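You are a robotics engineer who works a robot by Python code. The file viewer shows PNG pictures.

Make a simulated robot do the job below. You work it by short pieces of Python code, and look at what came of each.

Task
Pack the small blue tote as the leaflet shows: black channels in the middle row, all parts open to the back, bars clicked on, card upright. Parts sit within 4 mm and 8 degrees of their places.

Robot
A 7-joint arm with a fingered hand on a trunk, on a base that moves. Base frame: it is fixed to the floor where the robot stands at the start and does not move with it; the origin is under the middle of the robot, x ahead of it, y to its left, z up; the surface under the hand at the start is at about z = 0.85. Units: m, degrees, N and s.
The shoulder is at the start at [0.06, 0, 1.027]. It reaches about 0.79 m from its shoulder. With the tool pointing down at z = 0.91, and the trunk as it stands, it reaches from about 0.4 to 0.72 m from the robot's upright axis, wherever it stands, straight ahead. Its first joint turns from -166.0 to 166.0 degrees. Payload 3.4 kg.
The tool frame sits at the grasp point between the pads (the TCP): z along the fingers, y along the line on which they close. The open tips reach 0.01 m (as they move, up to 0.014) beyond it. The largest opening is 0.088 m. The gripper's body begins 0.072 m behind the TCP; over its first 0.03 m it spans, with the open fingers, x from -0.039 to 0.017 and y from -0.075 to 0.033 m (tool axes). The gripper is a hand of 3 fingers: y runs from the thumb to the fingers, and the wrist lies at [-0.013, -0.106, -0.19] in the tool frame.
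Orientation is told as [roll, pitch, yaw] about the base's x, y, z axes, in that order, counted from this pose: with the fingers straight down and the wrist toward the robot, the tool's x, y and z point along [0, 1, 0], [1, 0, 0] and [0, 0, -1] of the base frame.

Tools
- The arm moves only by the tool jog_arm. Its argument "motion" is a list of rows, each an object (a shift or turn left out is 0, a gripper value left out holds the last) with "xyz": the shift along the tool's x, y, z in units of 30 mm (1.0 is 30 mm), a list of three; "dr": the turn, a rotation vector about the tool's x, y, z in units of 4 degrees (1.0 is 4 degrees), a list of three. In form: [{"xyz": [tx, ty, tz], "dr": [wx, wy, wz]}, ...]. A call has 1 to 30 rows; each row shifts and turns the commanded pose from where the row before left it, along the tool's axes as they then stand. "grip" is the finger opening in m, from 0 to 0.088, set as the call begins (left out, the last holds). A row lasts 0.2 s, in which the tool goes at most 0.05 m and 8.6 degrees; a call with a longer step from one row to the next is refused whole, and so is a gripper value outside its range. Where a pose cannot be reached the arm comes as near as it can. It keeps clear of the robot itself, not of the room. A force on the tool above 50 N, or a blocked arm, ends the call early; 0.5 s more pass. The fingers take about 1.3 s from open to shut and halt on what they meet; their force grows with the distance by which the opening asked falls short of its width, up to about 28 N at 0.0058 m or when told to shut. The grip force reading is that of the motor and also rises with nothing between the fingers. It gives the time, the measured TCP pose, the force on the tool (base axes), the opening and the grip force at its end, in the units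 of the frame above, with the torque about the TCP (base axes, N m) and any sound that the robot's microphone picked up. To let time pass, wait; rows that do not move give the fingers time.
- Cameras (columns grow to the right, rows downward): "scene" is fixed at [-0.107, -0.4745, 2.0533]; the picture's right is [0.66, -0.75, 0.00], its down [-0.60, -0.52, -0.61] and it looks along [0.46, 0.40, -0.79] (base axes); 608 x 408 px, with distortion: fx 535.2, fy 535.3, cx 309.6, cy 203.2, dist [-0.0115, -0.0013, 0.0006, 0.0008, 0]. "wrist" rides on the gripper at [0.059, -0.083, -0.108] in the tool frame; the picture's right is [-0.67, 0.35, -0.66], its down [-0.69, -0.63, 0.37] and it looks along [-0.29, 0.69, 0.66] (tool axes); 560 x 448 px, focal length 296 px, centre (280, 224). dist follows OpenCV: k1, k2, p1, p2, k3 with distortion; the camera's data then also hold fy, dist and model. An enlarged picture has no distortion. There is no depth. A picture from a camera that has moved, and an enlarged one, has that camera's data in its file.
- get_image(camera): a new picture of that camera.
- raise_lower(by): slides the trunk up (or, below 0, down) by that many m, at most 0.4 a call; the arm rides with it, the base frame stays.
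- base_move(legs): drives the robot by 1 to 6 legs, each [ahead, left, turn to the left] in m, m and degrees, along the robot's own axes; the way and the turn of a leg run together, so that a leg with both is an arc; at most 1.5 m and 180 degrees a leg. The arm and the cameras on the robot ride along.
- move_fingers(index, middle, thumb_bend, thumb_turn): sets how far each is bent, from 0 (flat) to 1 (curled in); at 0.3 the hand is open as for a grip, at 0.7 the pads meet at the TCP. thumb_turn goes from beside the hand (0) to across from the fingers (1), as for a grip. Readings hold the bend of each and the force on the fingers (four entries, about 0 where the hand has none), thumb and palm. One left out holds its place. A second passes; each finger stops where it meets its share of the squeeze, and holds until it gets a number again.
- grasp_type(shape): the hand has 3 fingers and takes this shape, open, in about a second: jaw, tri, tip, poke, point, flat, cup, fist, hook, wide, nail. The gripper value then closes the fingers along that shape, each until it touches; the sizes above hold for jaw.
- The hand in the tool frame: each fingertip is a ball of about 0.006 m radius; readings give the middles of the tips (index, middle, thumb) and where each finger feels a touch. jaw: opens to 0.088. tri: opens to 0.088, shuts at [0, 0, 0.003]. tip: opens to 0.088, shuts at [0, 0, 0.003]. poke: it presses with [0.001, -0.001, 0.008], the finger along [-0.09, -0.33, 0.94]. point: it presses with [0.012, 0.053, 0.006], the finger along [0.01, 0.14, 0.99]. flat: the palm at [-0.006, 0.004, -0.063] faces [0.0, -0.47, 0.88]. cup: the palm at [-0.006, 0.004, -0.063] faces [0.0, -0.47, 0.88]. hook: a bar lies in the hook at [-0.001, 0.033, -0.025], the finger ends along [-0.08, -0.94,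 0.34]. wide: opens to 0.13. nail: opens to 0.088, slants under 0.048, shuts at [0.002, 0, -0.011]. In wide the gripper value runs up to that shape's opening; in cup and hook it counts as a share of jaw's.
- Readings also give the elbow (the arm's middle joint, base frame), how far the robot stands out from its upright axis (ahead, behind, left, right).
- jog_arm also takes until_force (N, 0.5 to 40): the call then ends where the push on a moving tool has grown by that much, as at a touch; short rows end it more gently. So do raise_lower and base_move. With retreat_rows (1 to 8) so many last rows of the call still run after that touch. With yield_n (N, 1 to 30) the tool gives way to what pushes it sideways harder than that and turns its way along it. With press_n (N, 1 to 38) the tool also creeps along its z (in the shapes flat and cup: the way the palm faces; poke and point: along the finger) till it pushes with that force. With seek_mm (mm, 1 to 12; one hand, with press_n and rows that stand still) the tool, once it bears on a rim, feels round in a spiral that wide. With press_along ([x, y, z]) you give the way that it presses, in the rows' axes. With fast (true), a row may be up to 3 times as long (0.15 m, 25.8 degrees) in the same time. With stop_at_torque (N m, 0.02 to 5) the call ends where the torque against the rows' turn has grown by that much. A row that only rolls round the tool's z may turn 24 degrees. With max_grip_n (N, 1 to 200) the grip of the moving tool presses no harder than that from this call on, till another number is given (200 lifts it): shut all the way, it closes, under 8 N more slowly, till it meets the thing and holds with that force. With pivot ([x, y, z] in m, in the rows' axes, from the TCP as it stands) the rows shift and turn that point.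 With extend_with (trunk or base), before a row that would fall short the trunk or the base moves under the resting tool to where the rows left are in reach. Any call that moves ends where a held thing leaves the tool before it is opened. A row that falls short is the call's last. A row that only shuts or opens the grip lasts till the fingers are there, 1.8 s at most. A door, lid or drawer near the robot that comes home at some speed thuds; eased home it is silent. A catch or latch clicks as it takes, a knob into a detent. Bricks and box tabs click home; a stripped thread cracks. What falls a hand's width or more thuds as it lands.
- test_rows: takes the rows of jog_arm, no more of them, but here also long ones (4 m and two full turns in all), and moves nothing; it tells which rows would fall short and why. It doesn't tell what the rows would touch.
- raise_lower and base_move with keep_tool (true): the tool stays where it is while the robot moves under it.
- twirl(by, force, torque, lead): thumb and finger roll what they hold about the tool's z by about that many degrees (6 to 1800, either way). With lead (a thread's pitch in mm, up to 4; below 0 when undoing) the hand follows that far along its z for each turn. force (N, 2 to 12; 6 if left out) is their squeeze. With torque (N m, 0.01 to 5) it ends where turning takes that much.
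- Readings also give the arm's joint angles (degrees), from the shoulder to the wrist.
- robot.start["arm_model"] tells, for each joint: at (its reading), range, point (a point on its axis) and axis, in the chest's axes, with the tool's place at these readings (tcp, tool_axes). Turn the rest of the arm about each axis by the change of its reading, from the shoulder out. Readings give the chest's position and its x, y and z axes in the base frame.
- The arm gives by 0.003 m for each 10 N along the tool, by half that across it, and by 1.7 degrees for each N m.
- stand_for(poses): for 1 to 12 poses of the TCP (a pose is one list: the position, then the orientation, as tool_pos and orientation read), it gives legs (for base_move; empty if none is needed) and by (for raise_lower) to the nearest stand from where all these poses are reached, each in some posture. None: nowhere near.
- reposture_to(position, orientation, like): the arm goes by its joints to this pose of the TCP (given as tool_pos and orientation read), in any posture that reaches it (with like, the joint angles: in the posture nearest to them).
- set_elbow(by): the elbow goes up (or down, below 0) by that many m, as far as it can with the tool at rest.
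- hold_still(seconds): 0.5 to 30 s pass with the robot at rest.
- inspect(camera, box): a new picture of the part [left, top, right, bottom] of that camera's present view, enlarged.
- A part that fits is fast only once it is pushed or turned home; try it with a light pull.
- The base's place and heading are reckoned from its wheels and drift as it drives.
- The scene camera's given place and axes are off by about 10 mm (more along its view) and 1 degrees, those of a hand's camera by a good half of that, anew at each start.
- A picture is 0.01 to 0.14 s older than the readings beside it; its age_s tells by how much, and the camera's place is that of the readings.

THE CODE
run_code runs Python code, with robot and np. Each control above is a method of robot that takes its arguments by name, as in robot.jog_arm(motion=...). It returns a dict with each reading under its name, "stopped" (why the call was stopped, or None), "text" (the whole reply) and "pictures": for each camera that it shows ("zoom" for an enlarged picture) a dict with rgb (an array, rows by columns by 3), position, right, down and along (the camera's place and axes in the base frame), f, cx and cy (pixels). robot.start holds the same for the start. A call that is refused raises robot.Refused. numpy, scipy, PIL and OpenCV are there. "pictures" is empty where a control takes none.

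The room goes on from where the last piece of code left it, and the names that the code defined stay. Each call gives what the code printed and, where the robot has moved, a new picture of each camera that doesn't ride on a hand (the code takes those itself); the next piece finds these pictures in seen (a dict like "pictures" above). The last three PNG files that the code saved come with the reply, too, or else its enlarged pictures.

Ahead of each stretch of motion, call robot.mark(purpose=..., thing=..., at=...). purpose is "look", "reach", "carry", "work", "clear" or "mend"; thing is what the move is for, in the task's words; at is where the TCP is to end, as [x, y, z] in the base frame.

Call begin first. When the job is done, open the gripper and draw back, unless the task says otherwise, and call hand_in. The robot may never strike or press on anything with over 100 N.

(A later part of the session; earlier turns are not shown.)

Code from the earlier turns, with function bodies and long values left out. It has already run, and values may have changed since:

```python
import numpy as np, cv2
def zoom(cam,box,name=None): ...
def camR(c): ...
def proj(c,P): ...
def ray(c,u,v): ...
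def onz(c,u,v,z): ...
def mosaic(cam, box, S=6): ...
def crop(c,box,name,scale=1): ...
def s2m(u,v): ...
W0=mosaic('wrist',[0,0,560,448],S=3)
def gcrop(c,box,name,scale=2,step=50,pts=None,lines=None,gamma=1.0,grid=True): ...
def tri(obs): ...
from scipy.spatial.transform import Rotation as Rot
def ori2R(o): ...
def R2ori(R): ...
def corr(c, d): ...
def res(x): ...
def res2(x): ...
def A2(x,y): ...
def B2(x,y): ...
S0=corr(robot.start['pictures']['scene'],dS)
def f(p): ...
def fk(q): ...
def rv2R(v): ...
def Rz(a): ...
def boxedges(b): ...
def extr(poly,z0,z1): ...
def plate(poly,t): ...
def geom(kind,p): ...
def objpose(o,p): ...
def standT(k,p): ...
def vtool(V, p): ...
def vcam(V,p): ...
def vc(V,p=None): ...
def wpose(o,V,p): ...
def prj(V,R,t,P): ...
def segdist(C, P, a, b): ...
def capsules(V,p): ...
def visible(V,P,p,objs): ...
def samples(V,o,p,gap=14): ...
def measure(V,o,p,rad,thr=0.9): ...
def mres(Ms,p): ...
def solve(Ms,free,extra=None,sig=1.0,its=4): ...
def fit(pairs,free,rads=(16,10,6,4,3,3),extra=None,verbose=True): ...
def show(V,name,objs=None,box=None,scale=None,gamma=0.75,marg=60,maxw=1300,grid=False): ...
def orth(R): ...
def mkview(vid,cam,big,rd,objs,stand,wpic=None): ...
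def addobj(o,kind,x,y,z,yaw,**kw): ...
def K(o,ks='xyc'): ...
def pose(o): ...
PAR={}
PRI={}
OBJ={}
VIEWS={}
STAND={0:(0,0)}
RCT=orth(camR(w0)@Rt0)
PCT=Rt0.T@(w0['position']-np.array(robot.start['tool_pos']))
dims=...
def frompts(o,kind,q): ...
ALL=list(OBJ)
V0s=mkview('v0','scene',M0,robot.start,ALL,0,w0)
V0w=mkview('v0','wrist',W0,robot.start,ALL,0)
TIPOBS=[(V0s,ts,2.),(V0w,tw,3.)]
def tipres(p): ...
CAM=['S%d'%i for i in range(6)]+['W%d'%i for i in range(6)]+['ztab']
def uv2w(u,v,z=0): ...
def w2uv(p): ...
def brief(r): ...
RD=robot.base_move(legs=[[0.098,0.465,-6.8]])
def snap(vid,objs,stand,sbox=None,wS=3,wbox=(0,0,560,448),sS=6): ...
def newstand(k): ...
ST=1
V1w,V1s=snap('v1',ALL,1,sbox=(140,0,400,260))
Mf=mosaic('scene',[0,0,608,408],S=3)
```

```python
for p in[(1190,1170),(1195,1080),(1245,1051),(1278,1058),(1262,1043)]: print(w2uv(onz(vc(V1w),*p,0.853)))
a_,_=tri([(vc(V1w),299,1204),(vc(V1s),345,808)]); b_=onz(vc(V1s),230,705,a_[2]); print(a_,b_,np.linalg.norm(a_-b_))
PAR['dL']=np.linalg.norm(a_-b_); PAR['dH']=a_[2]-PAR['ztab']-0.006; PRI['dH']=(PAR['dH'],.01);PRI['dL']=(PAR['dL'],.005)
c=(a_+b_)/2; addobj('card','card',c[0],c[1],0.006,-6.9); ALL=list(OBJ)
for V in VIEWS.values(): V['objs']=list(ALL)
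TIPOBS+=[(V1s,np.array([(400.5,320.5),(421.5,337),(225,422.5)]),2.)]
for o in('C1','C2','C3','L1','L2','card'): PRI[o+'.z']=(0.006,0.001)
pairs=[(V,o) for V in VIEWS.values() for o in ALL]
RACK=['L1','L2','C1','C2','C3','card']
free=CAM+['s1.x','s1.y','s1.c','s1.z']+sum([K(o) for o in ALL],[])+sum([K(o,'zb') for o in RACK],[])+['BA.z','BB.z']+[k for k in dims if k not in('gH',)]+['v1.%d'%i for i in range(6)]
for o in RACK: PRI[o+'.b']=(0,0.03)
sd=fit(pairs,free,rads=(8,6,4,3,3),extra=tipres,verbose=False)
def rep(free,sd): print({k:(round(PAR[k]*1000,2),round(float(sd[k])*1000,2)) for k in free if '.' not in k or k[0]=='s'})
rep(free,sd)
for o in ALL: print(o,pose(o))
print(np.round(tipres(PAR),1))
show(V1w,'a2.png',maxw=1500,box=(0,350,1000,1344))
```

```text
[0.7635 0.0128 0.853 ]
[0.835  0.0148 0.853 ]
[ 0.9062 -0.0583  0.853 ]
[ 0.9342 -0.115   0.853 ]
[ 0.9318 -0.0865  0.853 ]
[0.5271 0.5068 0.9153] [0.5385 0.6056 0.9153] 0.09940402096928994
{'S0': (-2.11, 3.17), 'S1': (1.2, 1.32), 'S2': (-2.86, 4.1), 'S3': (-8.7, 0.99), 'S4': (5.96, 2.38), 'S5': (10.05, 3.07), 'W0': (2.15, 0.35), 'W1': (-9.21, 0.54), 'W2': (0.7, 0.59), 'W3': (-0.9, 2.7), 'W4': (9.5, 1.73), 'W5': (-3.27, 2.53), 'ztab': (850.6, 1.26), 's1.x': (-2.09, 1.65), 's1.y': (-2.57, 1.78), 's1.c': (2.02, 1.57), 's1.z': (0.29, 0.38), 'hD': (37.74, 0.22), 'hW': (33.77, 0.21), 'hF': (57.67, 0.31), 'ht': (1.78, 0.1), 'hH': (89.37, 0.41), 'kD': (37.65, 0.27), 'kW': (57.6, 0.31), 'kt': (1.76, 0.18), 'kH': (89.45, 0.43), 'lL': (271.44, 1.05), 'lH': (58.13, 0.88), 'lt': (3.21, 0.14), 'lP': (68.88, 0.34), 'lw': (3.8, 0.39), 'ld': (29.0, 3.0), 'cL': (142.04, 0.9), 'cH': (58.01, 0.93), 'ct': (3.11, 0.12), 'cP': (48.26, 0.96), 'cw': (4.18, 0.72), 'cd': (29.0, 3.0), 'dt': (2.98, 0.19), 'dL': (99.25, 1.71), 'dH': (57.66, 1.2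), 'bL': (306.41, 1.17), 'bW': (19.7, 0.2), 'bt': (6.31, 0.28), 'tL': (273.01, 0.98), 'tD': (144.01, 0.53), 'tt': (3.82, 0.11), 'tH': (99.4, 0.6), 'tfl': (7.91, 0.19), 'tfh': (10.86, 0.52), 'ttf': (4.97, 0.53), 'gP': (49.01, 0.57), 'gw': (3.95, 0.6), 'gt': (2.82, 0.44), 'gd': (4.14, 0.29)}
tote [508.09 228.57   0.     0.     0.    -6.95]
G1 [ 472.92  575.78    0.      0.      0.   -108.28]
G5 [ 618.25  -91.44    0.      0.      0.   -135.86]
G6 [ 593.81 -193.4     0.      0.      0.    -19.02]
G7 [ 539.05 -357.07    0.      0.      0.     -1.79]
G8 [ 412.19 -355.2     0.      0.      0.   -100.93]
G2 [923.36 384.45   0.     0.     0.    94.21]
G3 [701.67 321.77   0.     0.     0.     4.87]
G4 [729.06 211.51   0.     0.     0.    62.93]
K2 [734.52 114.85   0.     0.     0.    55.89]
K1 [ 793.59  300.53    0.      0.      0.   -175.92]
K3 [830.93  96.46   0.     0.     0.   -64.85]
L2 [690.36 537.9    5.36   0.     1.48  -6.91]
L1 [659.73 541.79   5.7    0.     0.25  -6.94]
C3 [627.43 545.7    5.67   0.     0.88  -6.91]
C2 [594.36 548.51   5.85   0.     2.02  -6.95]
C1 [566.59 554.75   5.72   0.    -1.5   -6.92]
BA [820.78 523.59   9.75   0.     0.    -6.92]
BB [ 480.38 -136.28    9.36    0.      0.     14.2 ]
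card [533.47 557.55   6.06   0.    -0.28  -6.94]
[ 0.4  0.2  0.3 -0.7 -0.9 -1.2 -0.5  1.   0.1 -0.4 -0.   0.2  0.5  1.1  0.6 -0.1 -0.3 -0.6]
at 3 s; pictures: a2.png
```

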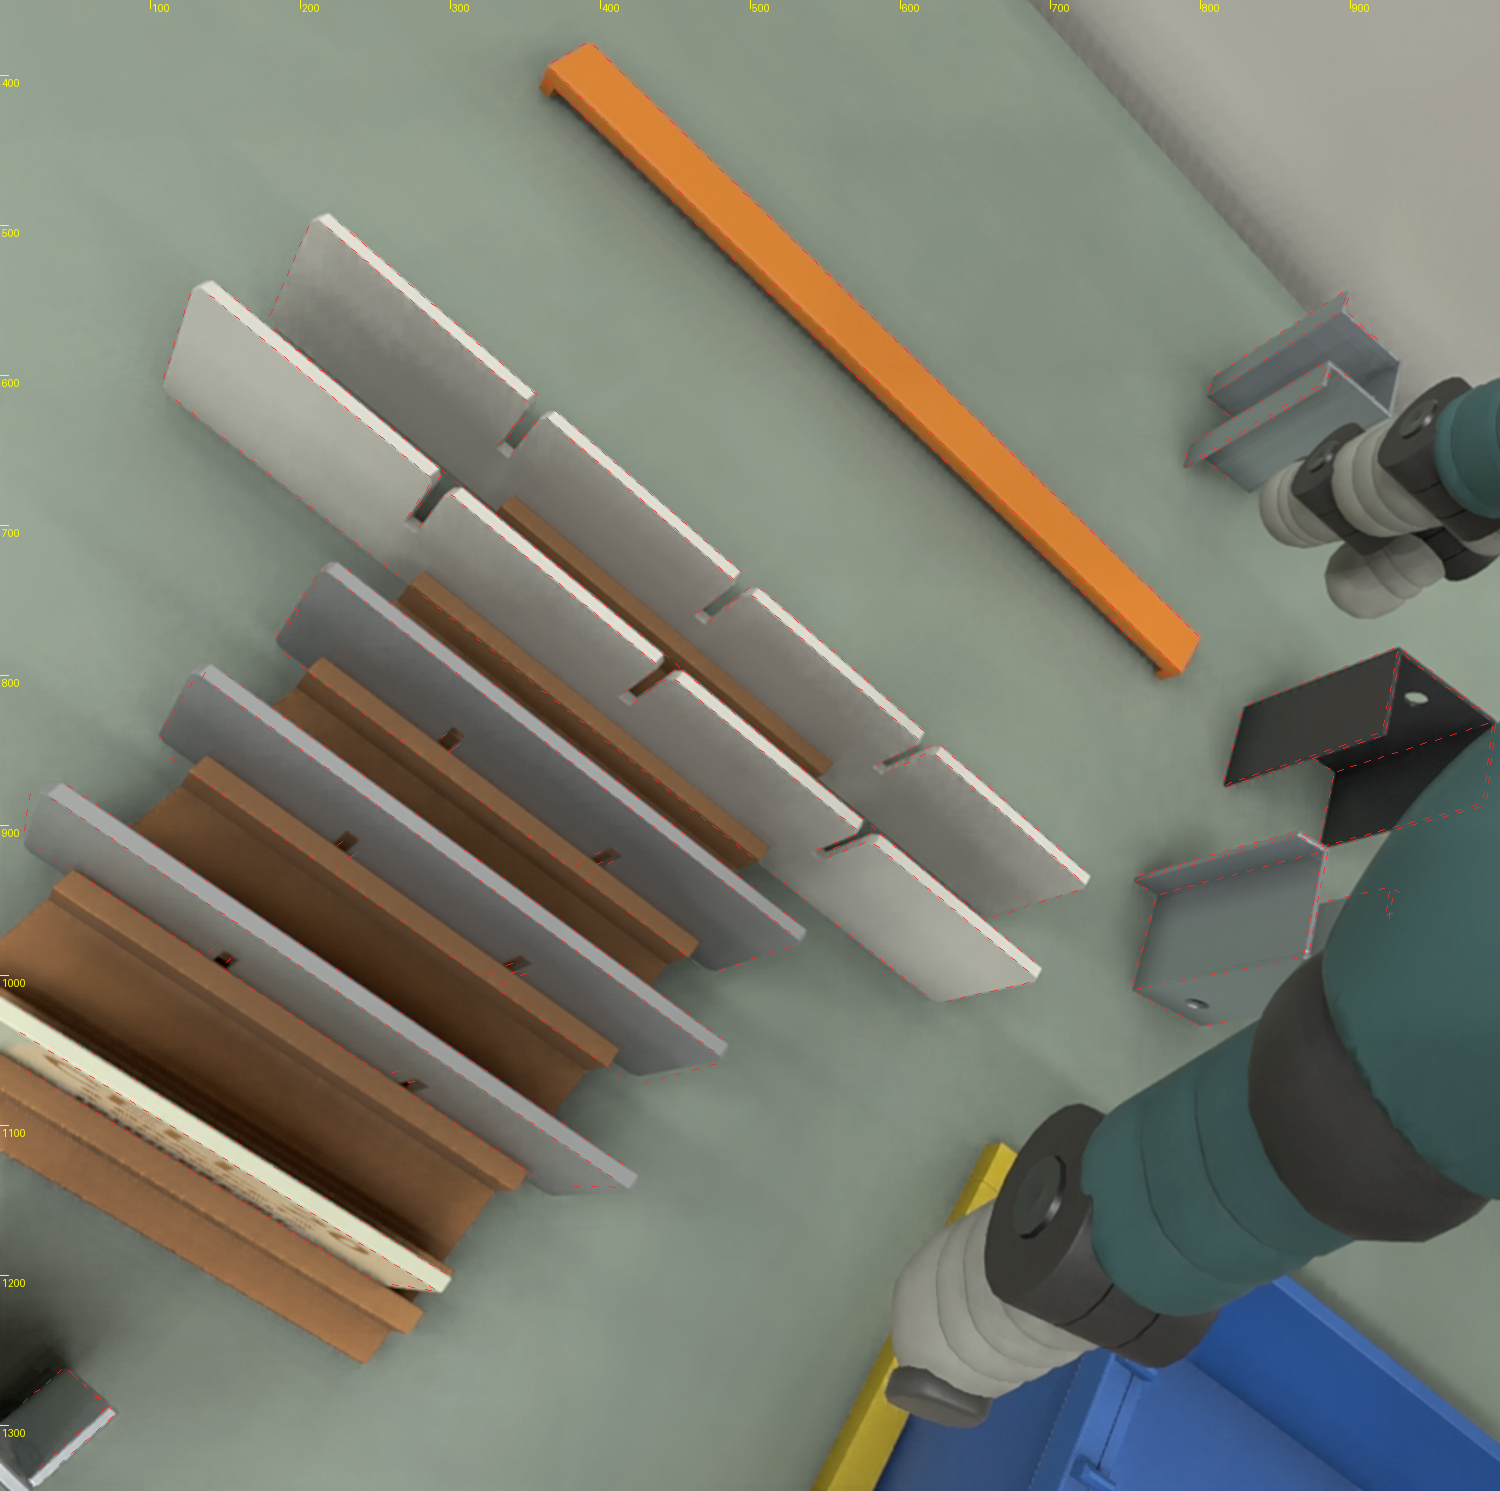

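```python
src2=r'''
def w2o(p,R=None):
    Rs,ts=standT(ST,PAR); q=Rs.T@(np.array(p,float)-ts)
    return q if R is None else (q,Rs.T@R)
def o2w(p,R=None):
    Rs,ts=standT(ST,PAR); q=Rs@np.array(p,float)+ts
    return q if R is None else (q,Rs@R)
def cur():
    w=RD.get('pictures',{}).get('wrist') or robot.get_image(camera='wrist')['pictures']['wrist']
    return o2w(RD['tool_pos'],orth(camR(w)).T@RCT)
def TR(yaw,tx=0,ty=0):
    # tool down at this yaw (world, degrees), then leaned about its own x and y
    return ori2R([0,0,yaw])@rv2R(np.radians([tx,ty,0]))
def yawof(R): return np.degrees(np.arctan2(R[1,1],R[0,1]))
def plan(wps,v=0.04,w=7.5,acc=0.014,rnd=0.05,vend=0.004,start=None):
    # wps: (position, R or None) in the world; corners are rounded, speed eased
    p0,R0_=start or cur(); Ps=[p0]; Rs=[R0_]
    for p,R in wps: Ps.append(np.array(p,float)); Rs.append(Rs[-1] if R is None else R)
    n=len(Ps); rv=[Rot.from_matrix(Rs[i].T@Rs[i+1]).as_rotvec() for i in range(n-1)]
    L=[max(np.linalg.norm(Ps[i+1]-Ps[i]),np.degrees(np.linalg.norm(rv[i]))/w*v,1e-6) for i in range(n-1)]
    S=np.r_[0,np.cumsum(L)]
    def lin(s):
        i=min(max(np.searchsorted(S,s,'right')-1,0),n-2); f=(s-S[i])/L[i]
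        return Ps[i]+f*(Ps[i+1]-Ps[i]),Rs[i]@rv2R(rv[i]*f)
    def at(s):
        for i in range(1,n-1):
            r=min(rnd if np.isscalar(rnd) else rnd[i-1],L[i-1]*0.5,L[i]*0.5)
            if abs(s-S[i])<r:
                t=(s-S[i]+r)/(2*r); a,Ra=lin(S[i]-r+t*r); b,Rb=lin(S[i]+t*r)
                return a+t*(b-a),Ra@rv2R(Rot.from_matrix(Ra.T@Rb).as_rotvec()*t)
        return lin(s)
    T=S[-1]
    for N in range(1,200):
        i=np.arange(N); d=np.minimum(v,np.minimum(acc*(i+1)*0.8+0*i,vend+acc*0.7*(N-1-i)))
        if d.sum()>=T: break
    ss=np.cumsum(d*T/d.sum()); rows=[]; p,R=p0,R0_; tr=[]
    for s in ss:
        q,Q=at(min(s,T)); rows.append(dict(xyz=[round(float(a),5) for a in R.T@(q-p)/0.03],dr=[round(float(a),5) for a in np.degrees(Rot.from_matrix(R.T@Q).as_rotvec())/4])); p,R=q,Q; tr.append((q,Q))
    return rows,tr
def status():
    p,R=cur(); r=RD
    print('stopped',r['stopped'],'t',r['time_s'],'world',(p*1000).round(1),'ori',R2ori(R).round(2),'F',r['force'],'T',r['ft_torque'],'w',r['gripper_width'],r['grip_force'],'ff',r['finger forces'],'q',r['joint angles'],'chest',r['chest position'][2],{k:r[k] for k in r if k not in robot.start})
def jog(rows,**kw):
    global RD
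    RD=robot.jog_arm(motion=rows,**kw); status(); return RD
def go(wps,purpose=None,thing=None,test=True,pk={},**kw):
    rows,tr=plan(wps,**pk)
    if len(rows)>30: raise Exception('too many rows %d'%len(rows))
    if test:
        t=robot.test_rows(motion=rows); 
        if not reachok(t): print(t['text']); raise Exception('falls short')
    if purpose: robot.mark(purpose=purpose,thing=thing,at=[round(float(a),4) for a in w2o(tr[-1][0])])
    jog(rows,**kw); p,R=cur()
    print('  rows',len(rows),'miss',((p-tr[-1][0])*1000).round(2),np.degrees(Rot.from_matrix(R@tr[-1][1].T).as_rotvec()).round(2))
def opt(o,v): R,t=objpose(o,PAR); return t+R@np.array(v,float)
def oyaw(o): return np.degrees(PAR[o+'.c'])
'''
open('movelib.py','w').write(src2); exec(src2)
g=opt('L2',[0,0.018,PAR['lH']])
rows,tr=plan([(g+[0,0,0.045],TR(oyaw('L2')))])
t=robot.test_rows(motion=rows); print(t)
```

```text
{'stopped': None, 'text': 'every row is in reach\nfingertips at the last pose, as now bent (base frame): [[0.746, 0.556, 0.957], [0.746, 0.542, 0.956], [0.647, 0.563, 0.959]]', 'every row is in reach': '', 'fingertips at the last pose, as now bent (base frame)': [[0.746, 0.556, 0.957], [0.746, 0.542, 0.956], [0.647, 0.563, 0.959]], 'pictures': {}}
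at 3 s; pictures: scene
```

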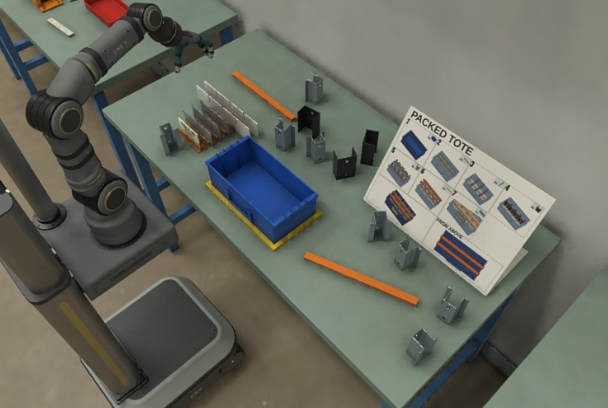

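```python
def reachok(t): return 'every row is in reach' in t['text']
go([(g+[0,0,0.07],TR(oyaw('L2'))),(g+[0,0,0.03],None)],'reach','long divider',grip=0.02)
print(RD['text'])
def sbox(p,hw=55,hh=50):
    u,v=proj(S0,p)[0]; u=int(np.clip(u,hw,608-hw)); v=int(np.clip(v,hh,408-hh)); return (u-hw,v-hh,u+hw,v+hh)
S0=corr(robot.start['pictures']['scene'],np.array([PAR['S%d'%i] for i in range(6)]))
V2w,V2s=snap('v2',ALL,ST,sbox=sbox(cur()[0]+[0,0,.02],50,60))
show(V2w,'a1.png',box=(0,0,1680,1344),maxw=1680); show(V2s,'a2.png',box=(0,0,600,720),maxw=1200)
```

```text
stopped None t 6.2 world [694.5 556.5 945.4] ori [-0.26 -0.05 -7.05] F [0.4, -0.9, -0.1] T [-0.02, 0.02, -0.01] w 0.0184 0.1 ff [0.0, 0.0, 0.0, 0.0, 0.1, 0.1] q [-18.8, 22.5, 2.1, 96.4, -28.5, 29.0, 42.2] chest 1.0263 {"joints allow a turn about the tool's z of": [90.0, -110.0]}
  rows 10 miss [0.51 0.9  1.31] [-0.27 -0.02 -0.14]
time_s: 6.2
tool_pos: [0.6968, 0.5579, 0.9451]
orientation: [-0.2, 0.0, -7.1]
force: [0.4, -0.9, -0.1]
ft_torque: [-0.02, 0.02, -0.01]
gripper_width: 0.0184
grip_force: 0.1
shape: jaw
bend: [0.61, 0.61, 0.62, 1.0]
finger forces: [0.0, 0.0, 0.0, 0.0, 0.1, 0.1]
fingertips: [[0.0055, 0.0146, 0.0043], [-0.0096, 0.0159, 0.0027], [0.0005, -0.0161, 0.0033]]
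joint angles: [-18.8, 22.5, 2.1, 96.4, -28.5, 29.0, 42.2]
elbow: [0.3118, 0.4863, 1.2544]
joints allow a turn about the tool's z of: [90.0, -110.0]
trunk travel left (down, up): [-0.5, 0.09]
robot x, y, heading: [0.1267, 0.4659, -6.5]
stands out: [0.607, 0.261, 0.264, 0.263]
chest position: [0.1239, 0.4644, 1.0263]
chest axes: [[0.9933, -0.1155, 0.0002], [0.1155, 0.9933, -0.0008], [-0.0001, 0.0008, 1.0]]
at 6 s; pictures: scene, a1.png, a2.png
```

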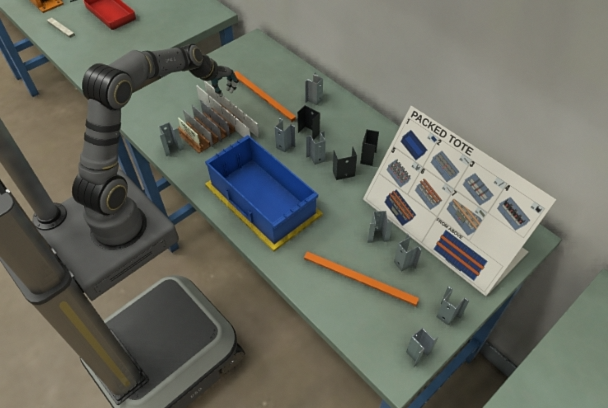

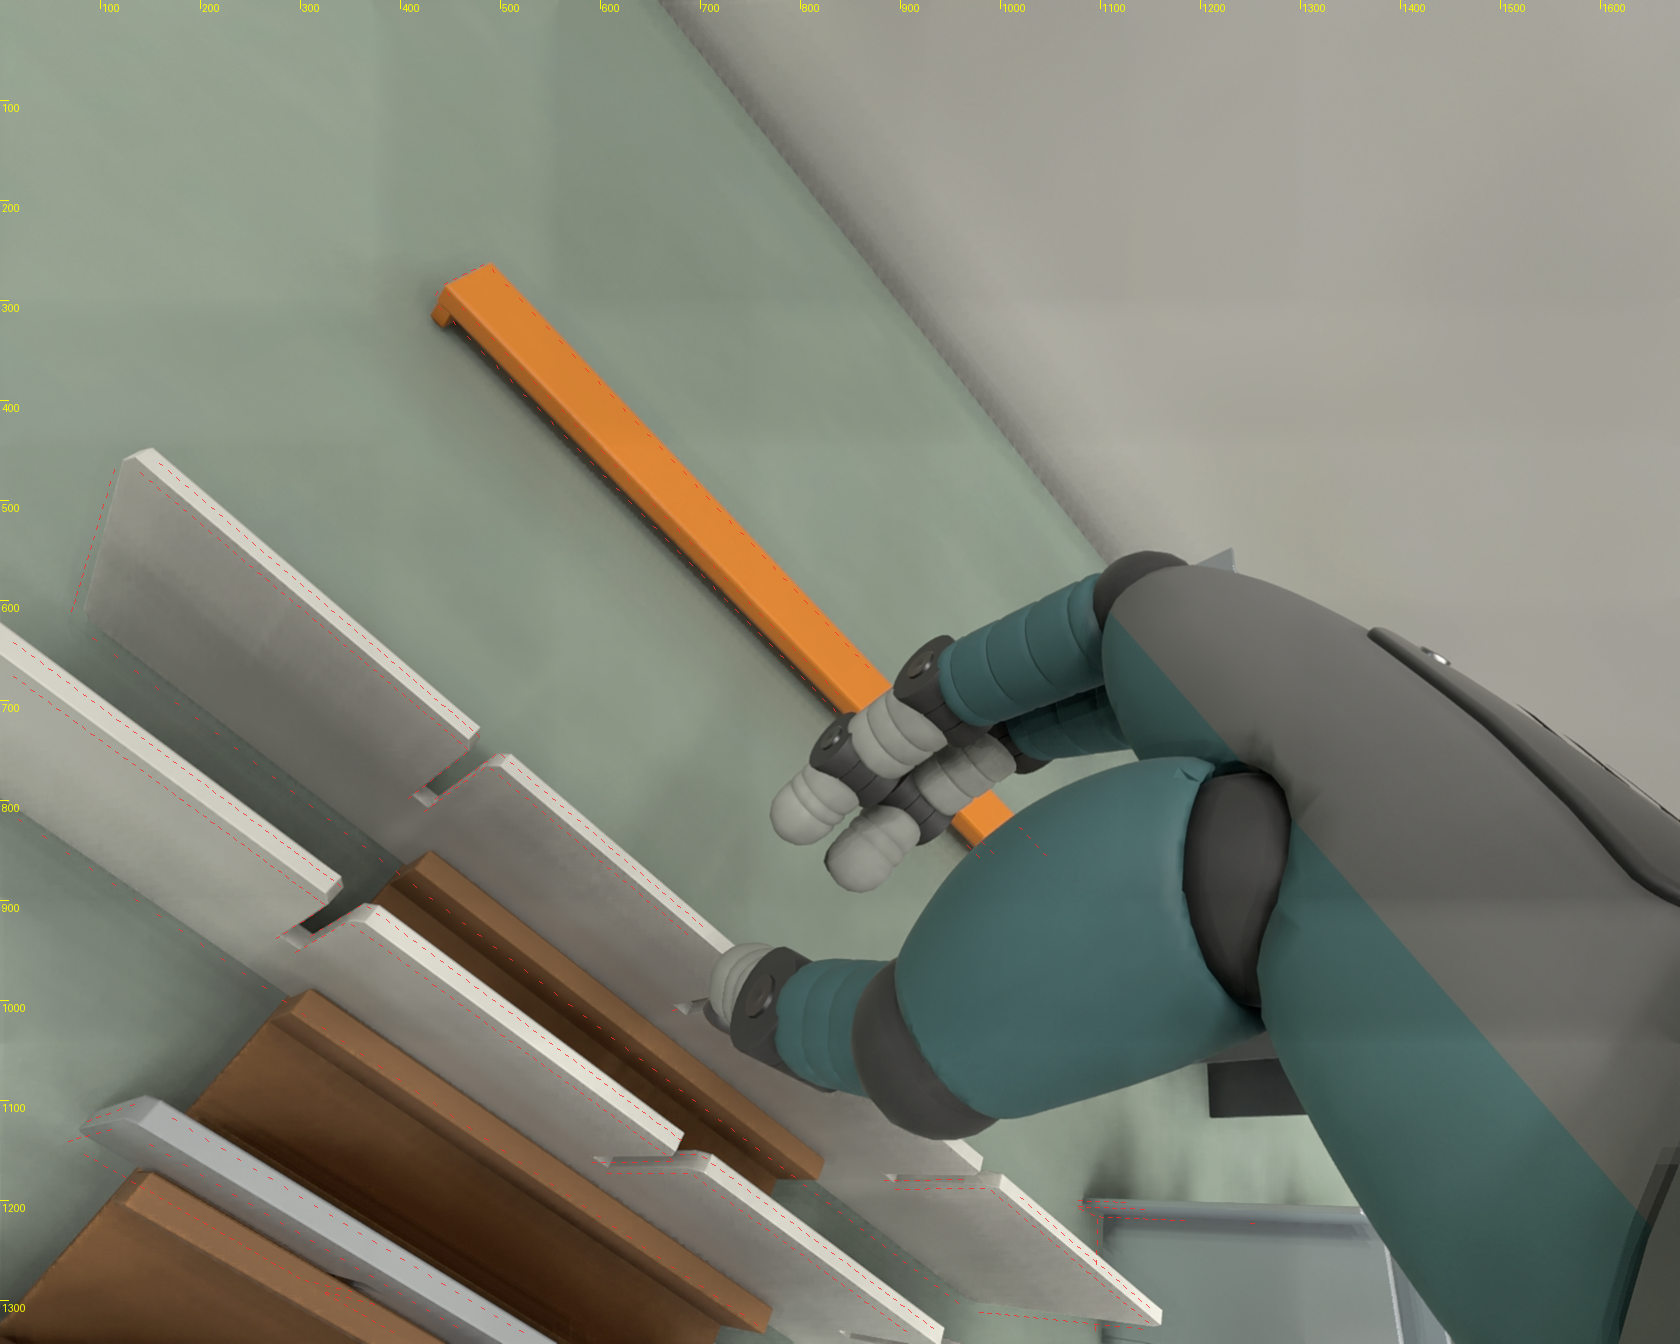

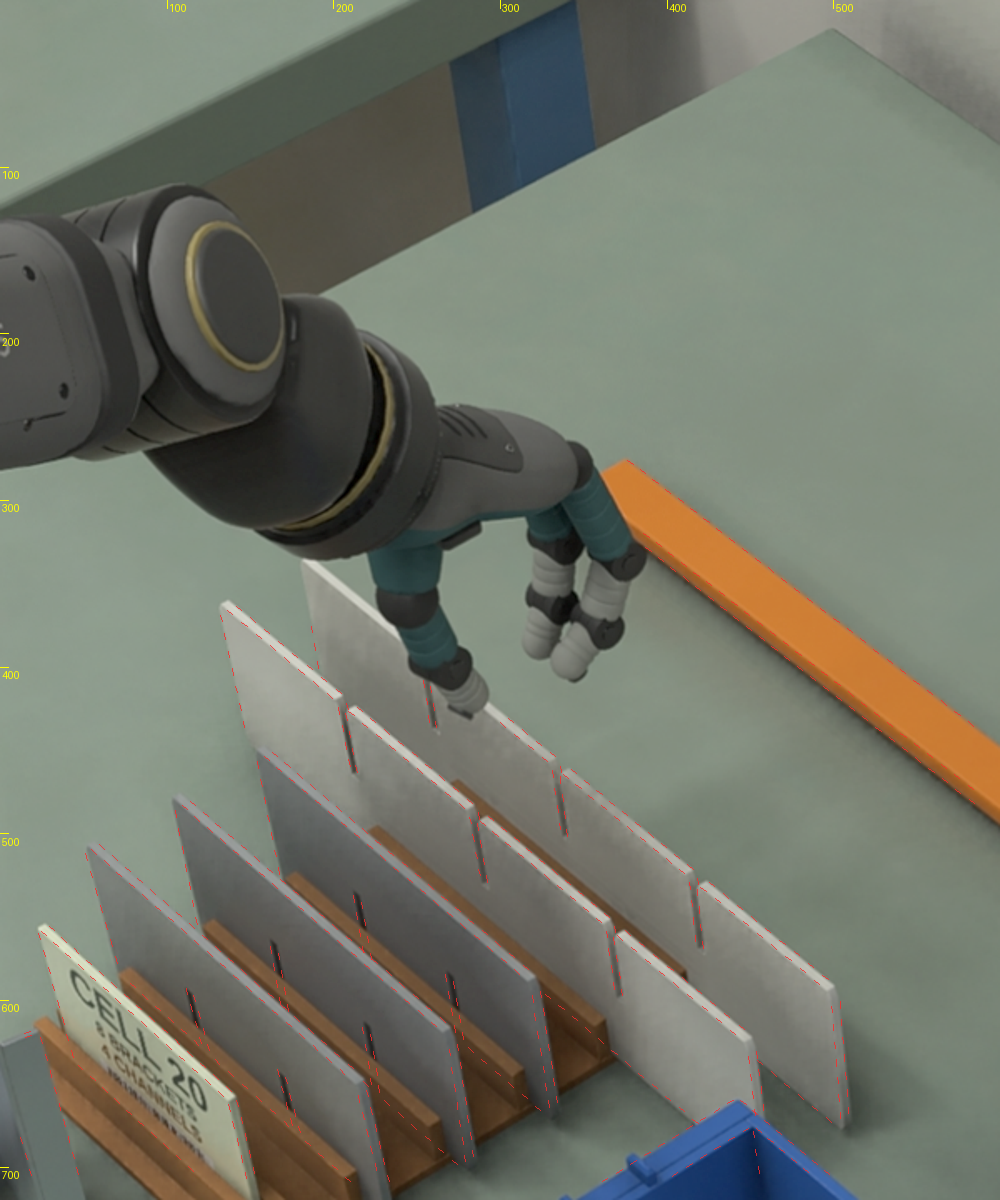

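```python
_geom0=geom
def geom(kind,p):
    if kind=='rack': return [((0,0,0),(0,0,0.001))],[(-0.095,0.092,-0.057,0.057,0,0.027)]
    return _geom0(kind,p)
c=(opt('card',[0,0,0])+opt('L2',[0,0,0]))/2; addobj('rack','rack',c[0],c[1],0,-6.93)
for V in VIEWS.values(): V['objs']=list(ALL)+['rack']
TIPOBS+=[(V2s,np.array([(324,385),(341,398),(282,415)]),2.),(V2w,np.array([(803,811),(860,858),(np.nan,np.nan)]),3.)]
sd=fit([(V2w,o) for o in('L1','L2','BA','C3')],['s1.x','s1.y','s1.z'],rads=(16,12,8,5),verbose=False)
def VP(v): return [v+'.%d'%i for i in range(6)]
pairs=[(V,o) for V in VIEWS.values() for o in ALL]
free=CAM+['s1.x','s1.y','s1.c','s1.z']+sum([K(o) for o in ALL],[])+sum([K(o,'zb') for o in RACK],[])+['BA.z','BB.z']+[k for k in dims if k not in('gH',)]+VP('v0')+VP('v1')+VP('v2')
sd=fit(pairs,free,rads=(8,6,4,3,3),extra=tipres,verbose=False)
rep(free,sd)
for o in RACK+['tote']: print(o,pose(o))
print(np.round(tipres(PAR),1)); print([[round(PAR[k]*1000,2) for k in VP(v)] for v in('v0','v1','v2')])
show(V2w,'a2.png',maxw=1400,box=(0,250,1300,1344))
```

```text
{'S0': (-3.59, 2.58), 'S1': (2.13, 1.27), 'S2': (-2.81, 2.45), 'S3': (-7.91, 0.92), 'S4': (7.06, 1.91), 'S5': (10.5, 2.55), 'W0': (1.88, 0.29), 'W1': (-8.98, 0.42), 'W2': (0.58, 0.45), 'W3': (-0.3, 2.18), 'W4': (10.88, 1.36), 'W5': (-1.67, 2.12), 'ztab': (851.02, 0.77), 's1.x': (-2.17, 1.39), 's1.y': (-2.49, 1.36), 's1.c': (1.66, 1.63), 's1.z': (0.21, 0.39), 'hD': (37.71, 0.19), 'hW': (33.76, 0.18), 'hF': (57.66, 0.26), 'ht': (1.77, 0.1), 'hH': (89.26, 0.32), 'kD': (37.66, 0.24), 'kW': (57.58, 0.26), 'kt': (1.74, 0.18), 'kH': (89.43, 0.35), 'lL': (271.27, 0.64), 'lH': (58.57, 0.65), 'lt': (3.08, 0.05), 'lP': (68.82, 0.2), 'lw': (3.78, 0.19), 'ld': (29.0, 3.0), 'cL': (142.31, 0.54), 'cH': (57.82, 0.75), 'ct': (3.06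, 0.07), 'cP': (48.73, 1.17), 'cw': (4.16, 0.78), 'cd': (29.0, 3.0), 'dt': (2.98, 0.18), 'dL': (99.27, 1.65), 'dH': (57.47, 1.3), 'bL': (306.38, 0.82), 'bW': (19.75, 0.17), 'bt': (6.36, 0.21), 'tL': (273.01, 0.62), 'tD': (144.08, 0.35), 'tt': (3.81, 0.11), 'tH': (99.05, 0.47), 'tfl': (7.92, 0.19), 'tfh': (10.88, 0.51), 'ttf': (4.84, 0.51), 'gP': (48.99, 0.55), 'gw': (3.95, 0.6), 'gt': (2.82, 0.44), 'gd': (4.19, 0.29)}
L1 [660.43 541.63   5.28   0.     0.02  -7.  ]
L2 [692.12 537.65   5.25   0.     0.06  -6.99]
C1 [565.26 553.19   5.87   0.     0.11  -7.01]
C2 [596.93 549.36   5.89   0.     0.12  -7.02]
C3 [628.84 545.58   5.94   0.    -0.09  -7.01]
card [533.67 557.33   6.     0.     0.06  -6.99]
tote [508.38 228.62   0.     0.     0.    -7.02]
[ 0.5  0.4  0.4 -0.6 -0.7 -1.1 -0.5  0.8  0.1 -0.7  0.6 -0.2  0.4  1.3  0.5  0.2 -0.3 -0.3 -0.8 -0.   0.4 -1.2 -0.7  0.  -1.7  0.6  1.   0.3]
[[0.01, -0.0, -0.08, -0.14, 0.1, 0.14], [0.28, -0.01, 0.2, -0.5, -0.62, 0.33], [-0.28, 0.01, -0.13, 0.5, 0.19, -0.46]]
at 6 s; pictures: a2.png
```

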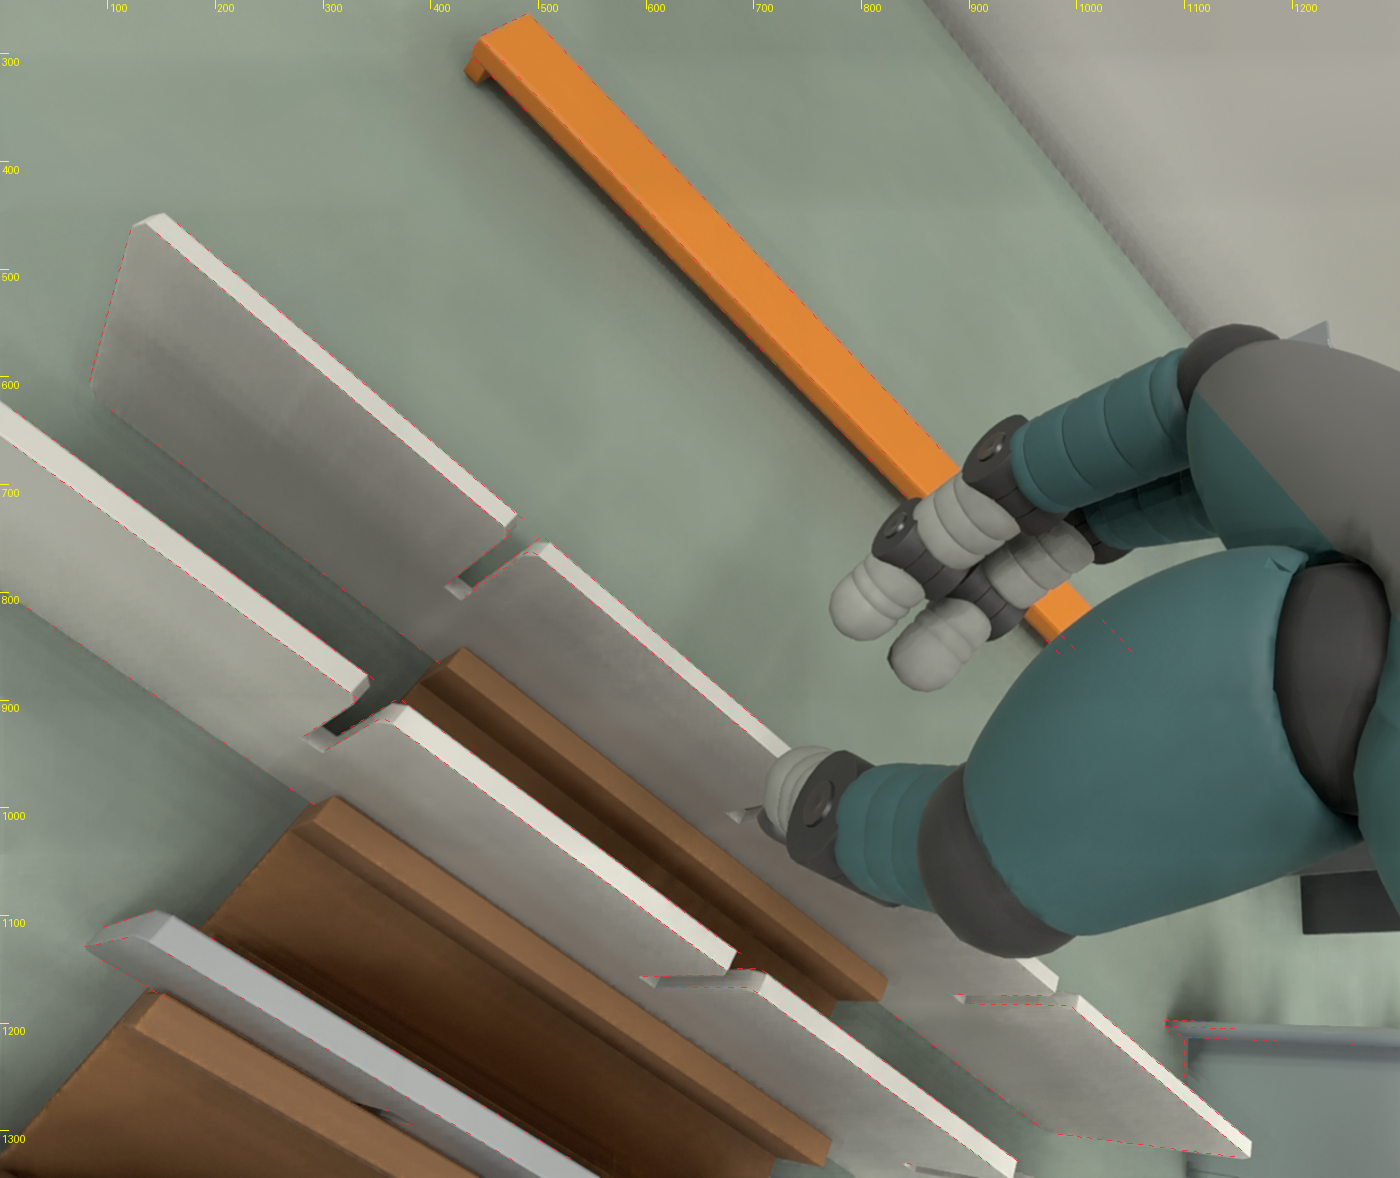

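```python
def ontool(V,u,v,x):
    c=vc(V); Rt,pt=vtool(V,PAR); o=Rt.T@(c['position']-pt); d=Rt.T@ray(c,u,v); return (o+d*(x-o[0])/d[0])*1000
for n,p,x_ in[('midMCP',(578,465),-.014),('midPIP',(622,560),-.014),('midDIP',(603,629),-.012),('idxPIP',(555,545),.012),('idxDIP',(551,603),.009),('thIP',(440,668),0),('thMCP',(408,607),0),('thbase',(405,550),0)]:
    print(n,ontool(V2s,p[0]/1.6667,p[1]/1.6667,x_).round(1))
for n,p,x_ in[('idxPIP',(940,690),.012),('idxDIP',(853,757),.009),('thIP',(785,1015),0),('thMCP',(925,1050),0)]:
    print(n,ontool(V2w,*p,x_).round(1))
for n,p,x_ in[('midMCP',(362,228),-.014),('midPIP',(420,272),-.014),('midDIP',(427,311),-.012),('thIP',(226,387),0),('thMCP',(229,323),0)]:
    print('open',n,ontool(V1s,*p,x_).round(1))
```

```text
midMCP [-14.   26.6 -69.3]
midPIP [-14.   37.2 -27.1]
midDIP [-12.   28.   -3.9]
idxPIP [ 12.   30.3 -21. ]
idxDIP [ 9.  23.8 -3.7]
thIP [  0.  -24.5 -11.5]
thMCP [  0.  -31.6 -39.4]
thbase [  0.  -29.1 -59.8]
idxPIP [ 12.   21.  -32.9]
idxDIP [  9.   18.5 -11.6]
thIP [  0.  -23.2  -9.4]
thMCP [  0.  -31.2 -39.1]
open midMCP [-14.   27.6 -68.6]
open midPIP [-14.   52.  -33.8]
open midDIP [-12.   53.2 -11.3]
open thIP [  0.  -45.6 -15.9]
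open thMCP [  0.  -37.1 -45.1]
at 6 s; pictures: none, as the robot has not moved
```

```python
g=opt('L2',[0,0.018,PAR['lH']-0.007])
go([(g+[0,0,0.018],TR(oyaw('L2'))),(g,None)],'reach','long divider',grip=0.014,pk=dict(v=0.012,acc=0.008,vend=0.003))
Z=[dict(xyz=[0,0,0],dr=[0,0,0])]
jog(Z,grip=0.0); print(RD['fingertips'])
V3w,=snap('v3',ALL+['rack'],ST)
show(V3w,'a1.png',objs=['L2','L1'],box=(0,250,1400,1344),maxw=1400)
```

```text
stopped None t 7.6 world [695.3 553.2 905.4] ori [-0.18 -0.02 -7.02] F [0.2, 0.2, 0.5] T [0.02, -0.03, 0.0] w 0.014 0.1 ff [0.0, 0.0, 0.0, 0.0, 0.0, 0.0] q [-21.0, 26.0, -0.9, 98.8, -31.8, 23.2, 46.6] chest 1.0263 {"joints allow a turn about the tool's z of": [100.0, -120.0]}
  rows 5 miss [ 0.92 -2.35 -2.44] [-0.18  0.01 -0.04]
stopped None t 9.2 world [695.6 553.4 905.3] ori [-0.19 -0.05 -6.97] F [0.6, -0.1, 0.5] T [-0.01, -0.01, 0.03] w 0.0001 27.8 ff [16.2, 10.1, 0.0, 0.0, 25.2, 0.1] q [-21.0, 26.1, -0.9, 98.8, -31.9, 23.2, 46.7] chest 1.0263 {'mean force': [0.42, -0.03, 0.09], 'touch': [[0.0052, 0.0019, 0.0034], [-0.0097, 0.001, 0.0031], [-0.0002, -0.0019, 0.0021]], "joints allow a turn about the tool's z of": [100.0, -120.0]}
[[0.0053, 0.0032, 0.0032], [-0.0097, 0.0039, 0.0028], [0.0009, -0.0057, 0.0022]]
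at 9 s; pictures: scene, a1.png
```

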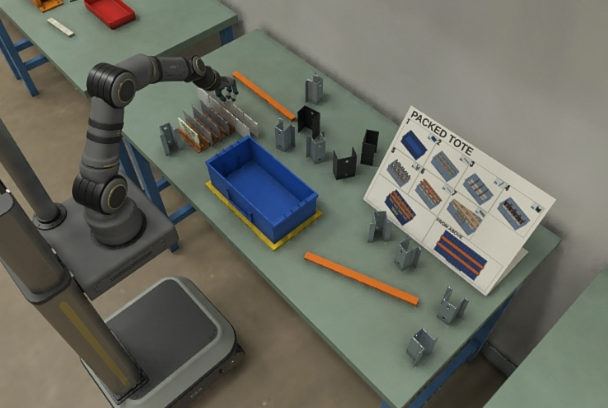

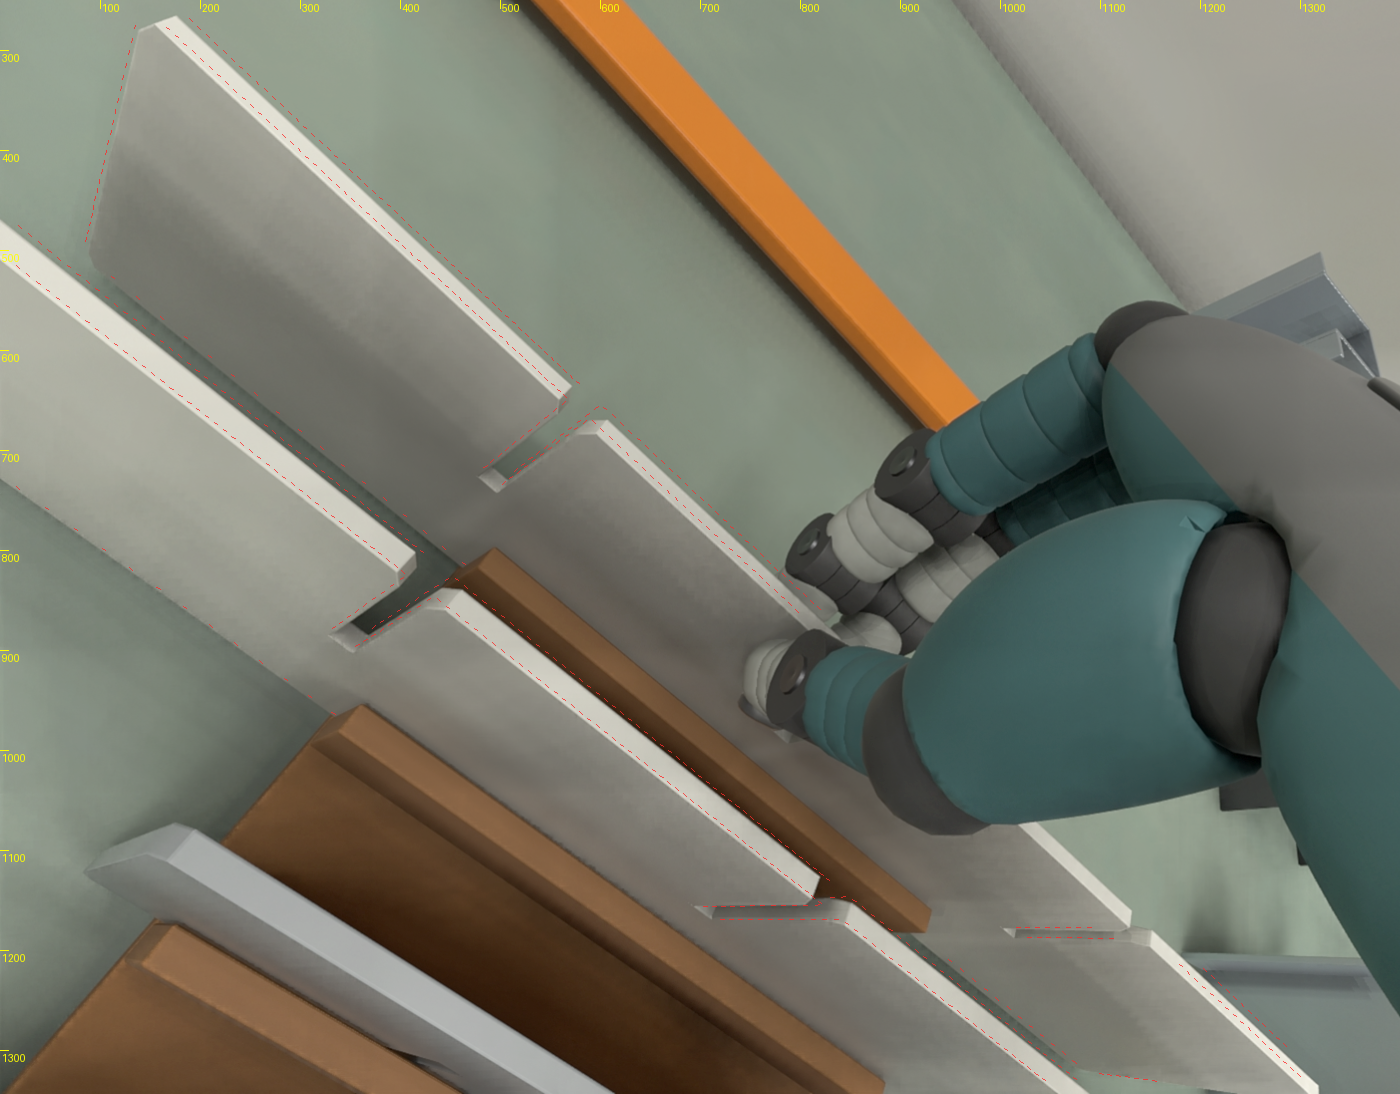

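```python
def loose(v,s=0.003,a=0.5):
    for i in range(6): PRI[v+'.%d'%i]=(0,s if i<3 else np.radians(a))
loose('v3')
sd=fit([(V3w,o) for o in('L1','C3','BA','G3','G2')],VP('v3'),rads=(14,10,6,4,3))
print([round(PAR[k]*1000,2) for k in VP('v3')],[round(sd[k]*1000,2) for k in VP('v3')])
b=pose('L2'); sd=fit([(V3w,'L2')],K('L2','xyzabc'),rads=(14,10,6,4,3)); print(pose('L2')-b)
for V in(V0w,V1w,V2w,V3w):
    p,R,_,_=fk(V['q']); print((V['Rch']@p+V['pch']-V['pt'])*1000,np.degrees(Rot.from_matrix(V['Rch']@R@V['Rt'].T).as_rotvec()), (V['pc']-V['pt']-V['Rt']@PCT)*1000)
```

```text
v3 wrist L1 n 230 inl 217 med 0.11
  v3 wrist C3 n 55 inl 54 med 0.14
  v3 wrist BA n 96 inl 96 med 0.73
  v3 wrist G3 n 2 inl 1 med 1.25
[-0.34, 0.53, 2.05, 0.47, -1.13, -1.12] [np.float64(0.05), np.float64(0.09), np.float64(0.15), np.float64(1.98), np.float64(0.78), np.float64(0.83)]
  v3 wrist L2 n 222 inl 209 med 0.07
[-0.31  0.28  0.18  0.42 -0.1   0.04]
[ 0.7194 -1.8584 -0.5243] [0.0038 0.0048 0.049 ] [ 0. -0.  0.]
[ 1.9019 -0.5724  0.8496] [-0.0093 -0.0415 -0.0666] [-0.0343  1.0418  1.7041]
[ 1.2617 -1.419  -1.0173] [ 0.1689  0.0605 -0.0634] [0.1048 0.5257 0.3486]
[ 0.7259 -0.2365  0.6047] [ 0.074   0.0805 -0.0267] [-0.5641 -0.2081  1.6702]
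at 9 s; pictures: none, as the robot has not moved
```

```python
print(RD['pictures'].keys())
for i in range(3):
    r=robot.get_image(camera='wrist'); print(r['pictures']['wrist']['position'],r['pictures']['wrist']['along'],r['text'],r['taken'])
print(V3w['pc'],RD['tool_pos'])
t=robot.test_rows(motion=Z); print(t['text'])
for V in(V0w,V1w,V2w,V3w):
    p,R,_,_=fk(V['q']); print((V['Rch']@p+V['pch']-(V['pc']-V['Rt']@PCT))*1000, V['Rt'].T@(V['pc']-V['pt']))
```

```text
dict_keys([])
[0.6219 0.6233 1.0141] [ 0.6552 -0.3698 -0.6587] taken 
[0.6219 0.6233 1.0141] [ 0.6552 -0.3698 -0.6587] taken 
[0.6219 0.6233 1.0141] [ 0.6552 -0.3698 -0.6587] taken 
[0.6219 0.6233 1.0141] [0.6979, 0.5549, 0.9051]
every row is in reach
fingertips at the last pose, as now bent (base frame): [[0.7, 0.561, 0.904], [0.7, 0.546, 0.904], [0.691, 0.557, 0.905]]
[ 0.7194 -1.8584 -0.5243] [ 0.0585 -0.0832 -0.1076]
[ 1.9362 -1.6142 -0.8545] [ 0.0595 -0.0834 -0.1093]
[ 1.1569 -1.9448 -1.3659] [ 0.059  -0.0832 -0.108 ]
[ 1.29   -0.0284 -1.0655] [ 0.0582 -0.0837 -0.1093]
at 9 s; pictures: scene
```

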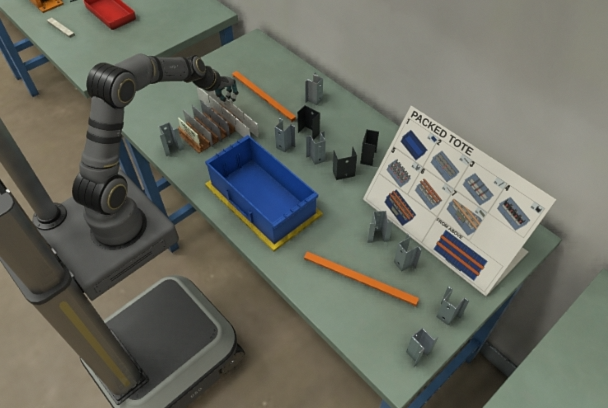

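```python
PCTold=PCT.copy(); PCT=np.array([0.0588,-0.0833,-0.1083])
for k,V in VIEWS.items():
    Vw=VIEWS[V['id']+'w']; V['ptr']=V['pt'].copy(); V['pt']=Vw['pc']-Vw['Rt']@PCT
for v in('v0','v1','v2','v3'):
    loose(v,0.001,0.1)
    for k in VP(v): PAR[k]=0.
for i in range(3): PAR['v3.%d'%i]=0
PAR['L2.a']=PAR['L2.b']=0
sd=fit([(V3w,o) for o in('L1','C3','BA')],VP('v3'),rads=(14,10,6,4,3),verbose=False)
for V in(V0w,V1w,V2w): fit([(V,o) for o in ALL],VP(V['id']),rads=(14,10,6,4,3),verbose=False)
pairs=[(V,o) for V in VIEWS.values() for o in ALL if not(V['id']=='v3' and o=='L2')]
free=CAM+['s1.x','s1.y','s1.c','s1.z']+sum([K(o) for o in ALL],[])+sum([K(o,'zb') for o in RACK],[])+['BA.z','BB.z']+[k for k in dims if k not in('gH',)]+VP('v0')+VP('v1')+VP('v2')+VP('v3')
sd=fit(pairs,free,rads=(8,6,4,3,3),extra=tipres,verbose=False)
rep(free,sd)
for v in('v0','v1','v2','v3'): print([round(PAR[k]*1000,2) for k in VP(v)],((VIEWS[v+'w']['ptr']-VIEWS[v+'w']['pt'])*1000).round(2))
print(np.round(tipres(PAR),1))
```

```text
{'S0': (-2.44, 3.25), 'S1': (1.65, 1.56), 'S2': (-3.42, 3.51), 'S3': (-8.64, 0.95), 'S4': (6.36, 2.36), 'S5': (10.95, 3.05), 'W0': (1.94, 0.33), 'W1': (-8.95, 0.49), 'W2': (0.98, 0.5), 'W3': (-1.99, 2.63), 'W4': (9.48, 1.78), 'W5': (-2.04, 2.51), 'ztab': (850.39, 0.96), 's1.x': (-2.15, 2.06), 's1.y': (-2.4, 2.1), 's1.c': (1.44, 2.23), 's1.z': (-0.05, 0.47), 'hD': (37.74, 0.2), 'hW': (33.77, 0.19), 'hF': (57.7, 0.27), 'ht': (1.77, 0.1), 'hH': (89.42, 0.36), 'kD': (37.67, 0.25), 'kW': (57.61, 0.28), 'kt': (1.75, 0.18), 'kH': (89.48, 0.39), 'lL': (271.62, 0.81), 'lH': (58.7, 0.64), 'lt': (3.08, 0.04), 'lP': (68.87, 0.24), 'lw': (3.74, 0.14), 'ld': (29.0, 3.0), 'cL': (142.57, 0.59), 'cH': (58.07, 0.75), 'ct': (3.05, 0.05), 'cP': (48.79, 1.1), 'cw': (4.14, 0.74), 'cd':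 (29.0, 3.0), 'dt': (2.97, 0.18), 'dL': (99.26, 1.58), 'dH': (57.97, 1.3), 'bL': (306.43, 0.97), 'bW': (19.8, 0.16), 'bt': (6.47, 0.18), 'tL': (273.13, 0.79), 'tD': (144.07, 0.43), 'tt': (3.82, 0.11), 'tH': (99.29, 0.53), 'tfl': (7.91, 0.19), 'tfh': (10.85, 0.52), 'ttf': (4.86, 0.52), 'gP': (49.02, 0.57), 'gw': (3.97, 0.6), 'gt': (2.82, 0.45), 'gd': (4.13, 0.29)}
[0.05, -0.0, 0.21, -0.37, -0.66, 0.35] [-0.1   0.35  0.7 ]
[0.51, -0.69, -0.53, -1.22, -0.17, 0.47] [-0.02 -0.69 -1.  ]
[-0.51, -0.3, -0.25, 0.92, 0.61, -0.06] [-0.16 -0.17  0.35]
[-0.0, 0.98, 0.57, 0.41, -0.52, -0.7] [ 0.51  0.56 -0.97]
[ 0.5  0.4  0.5 -0.6 -0.5 -1.  -0.5  0.9  0.1 -0.5  0.5 -0.3  0.4  0.8  0.5 -0.3 -0.3 -0.8 -0.6  0.1  0.5 -1.  -0.6  0.2 -1.8  0.8  0.9  0.4]
at 9 s; pictures: none, as the robot has not moved
```

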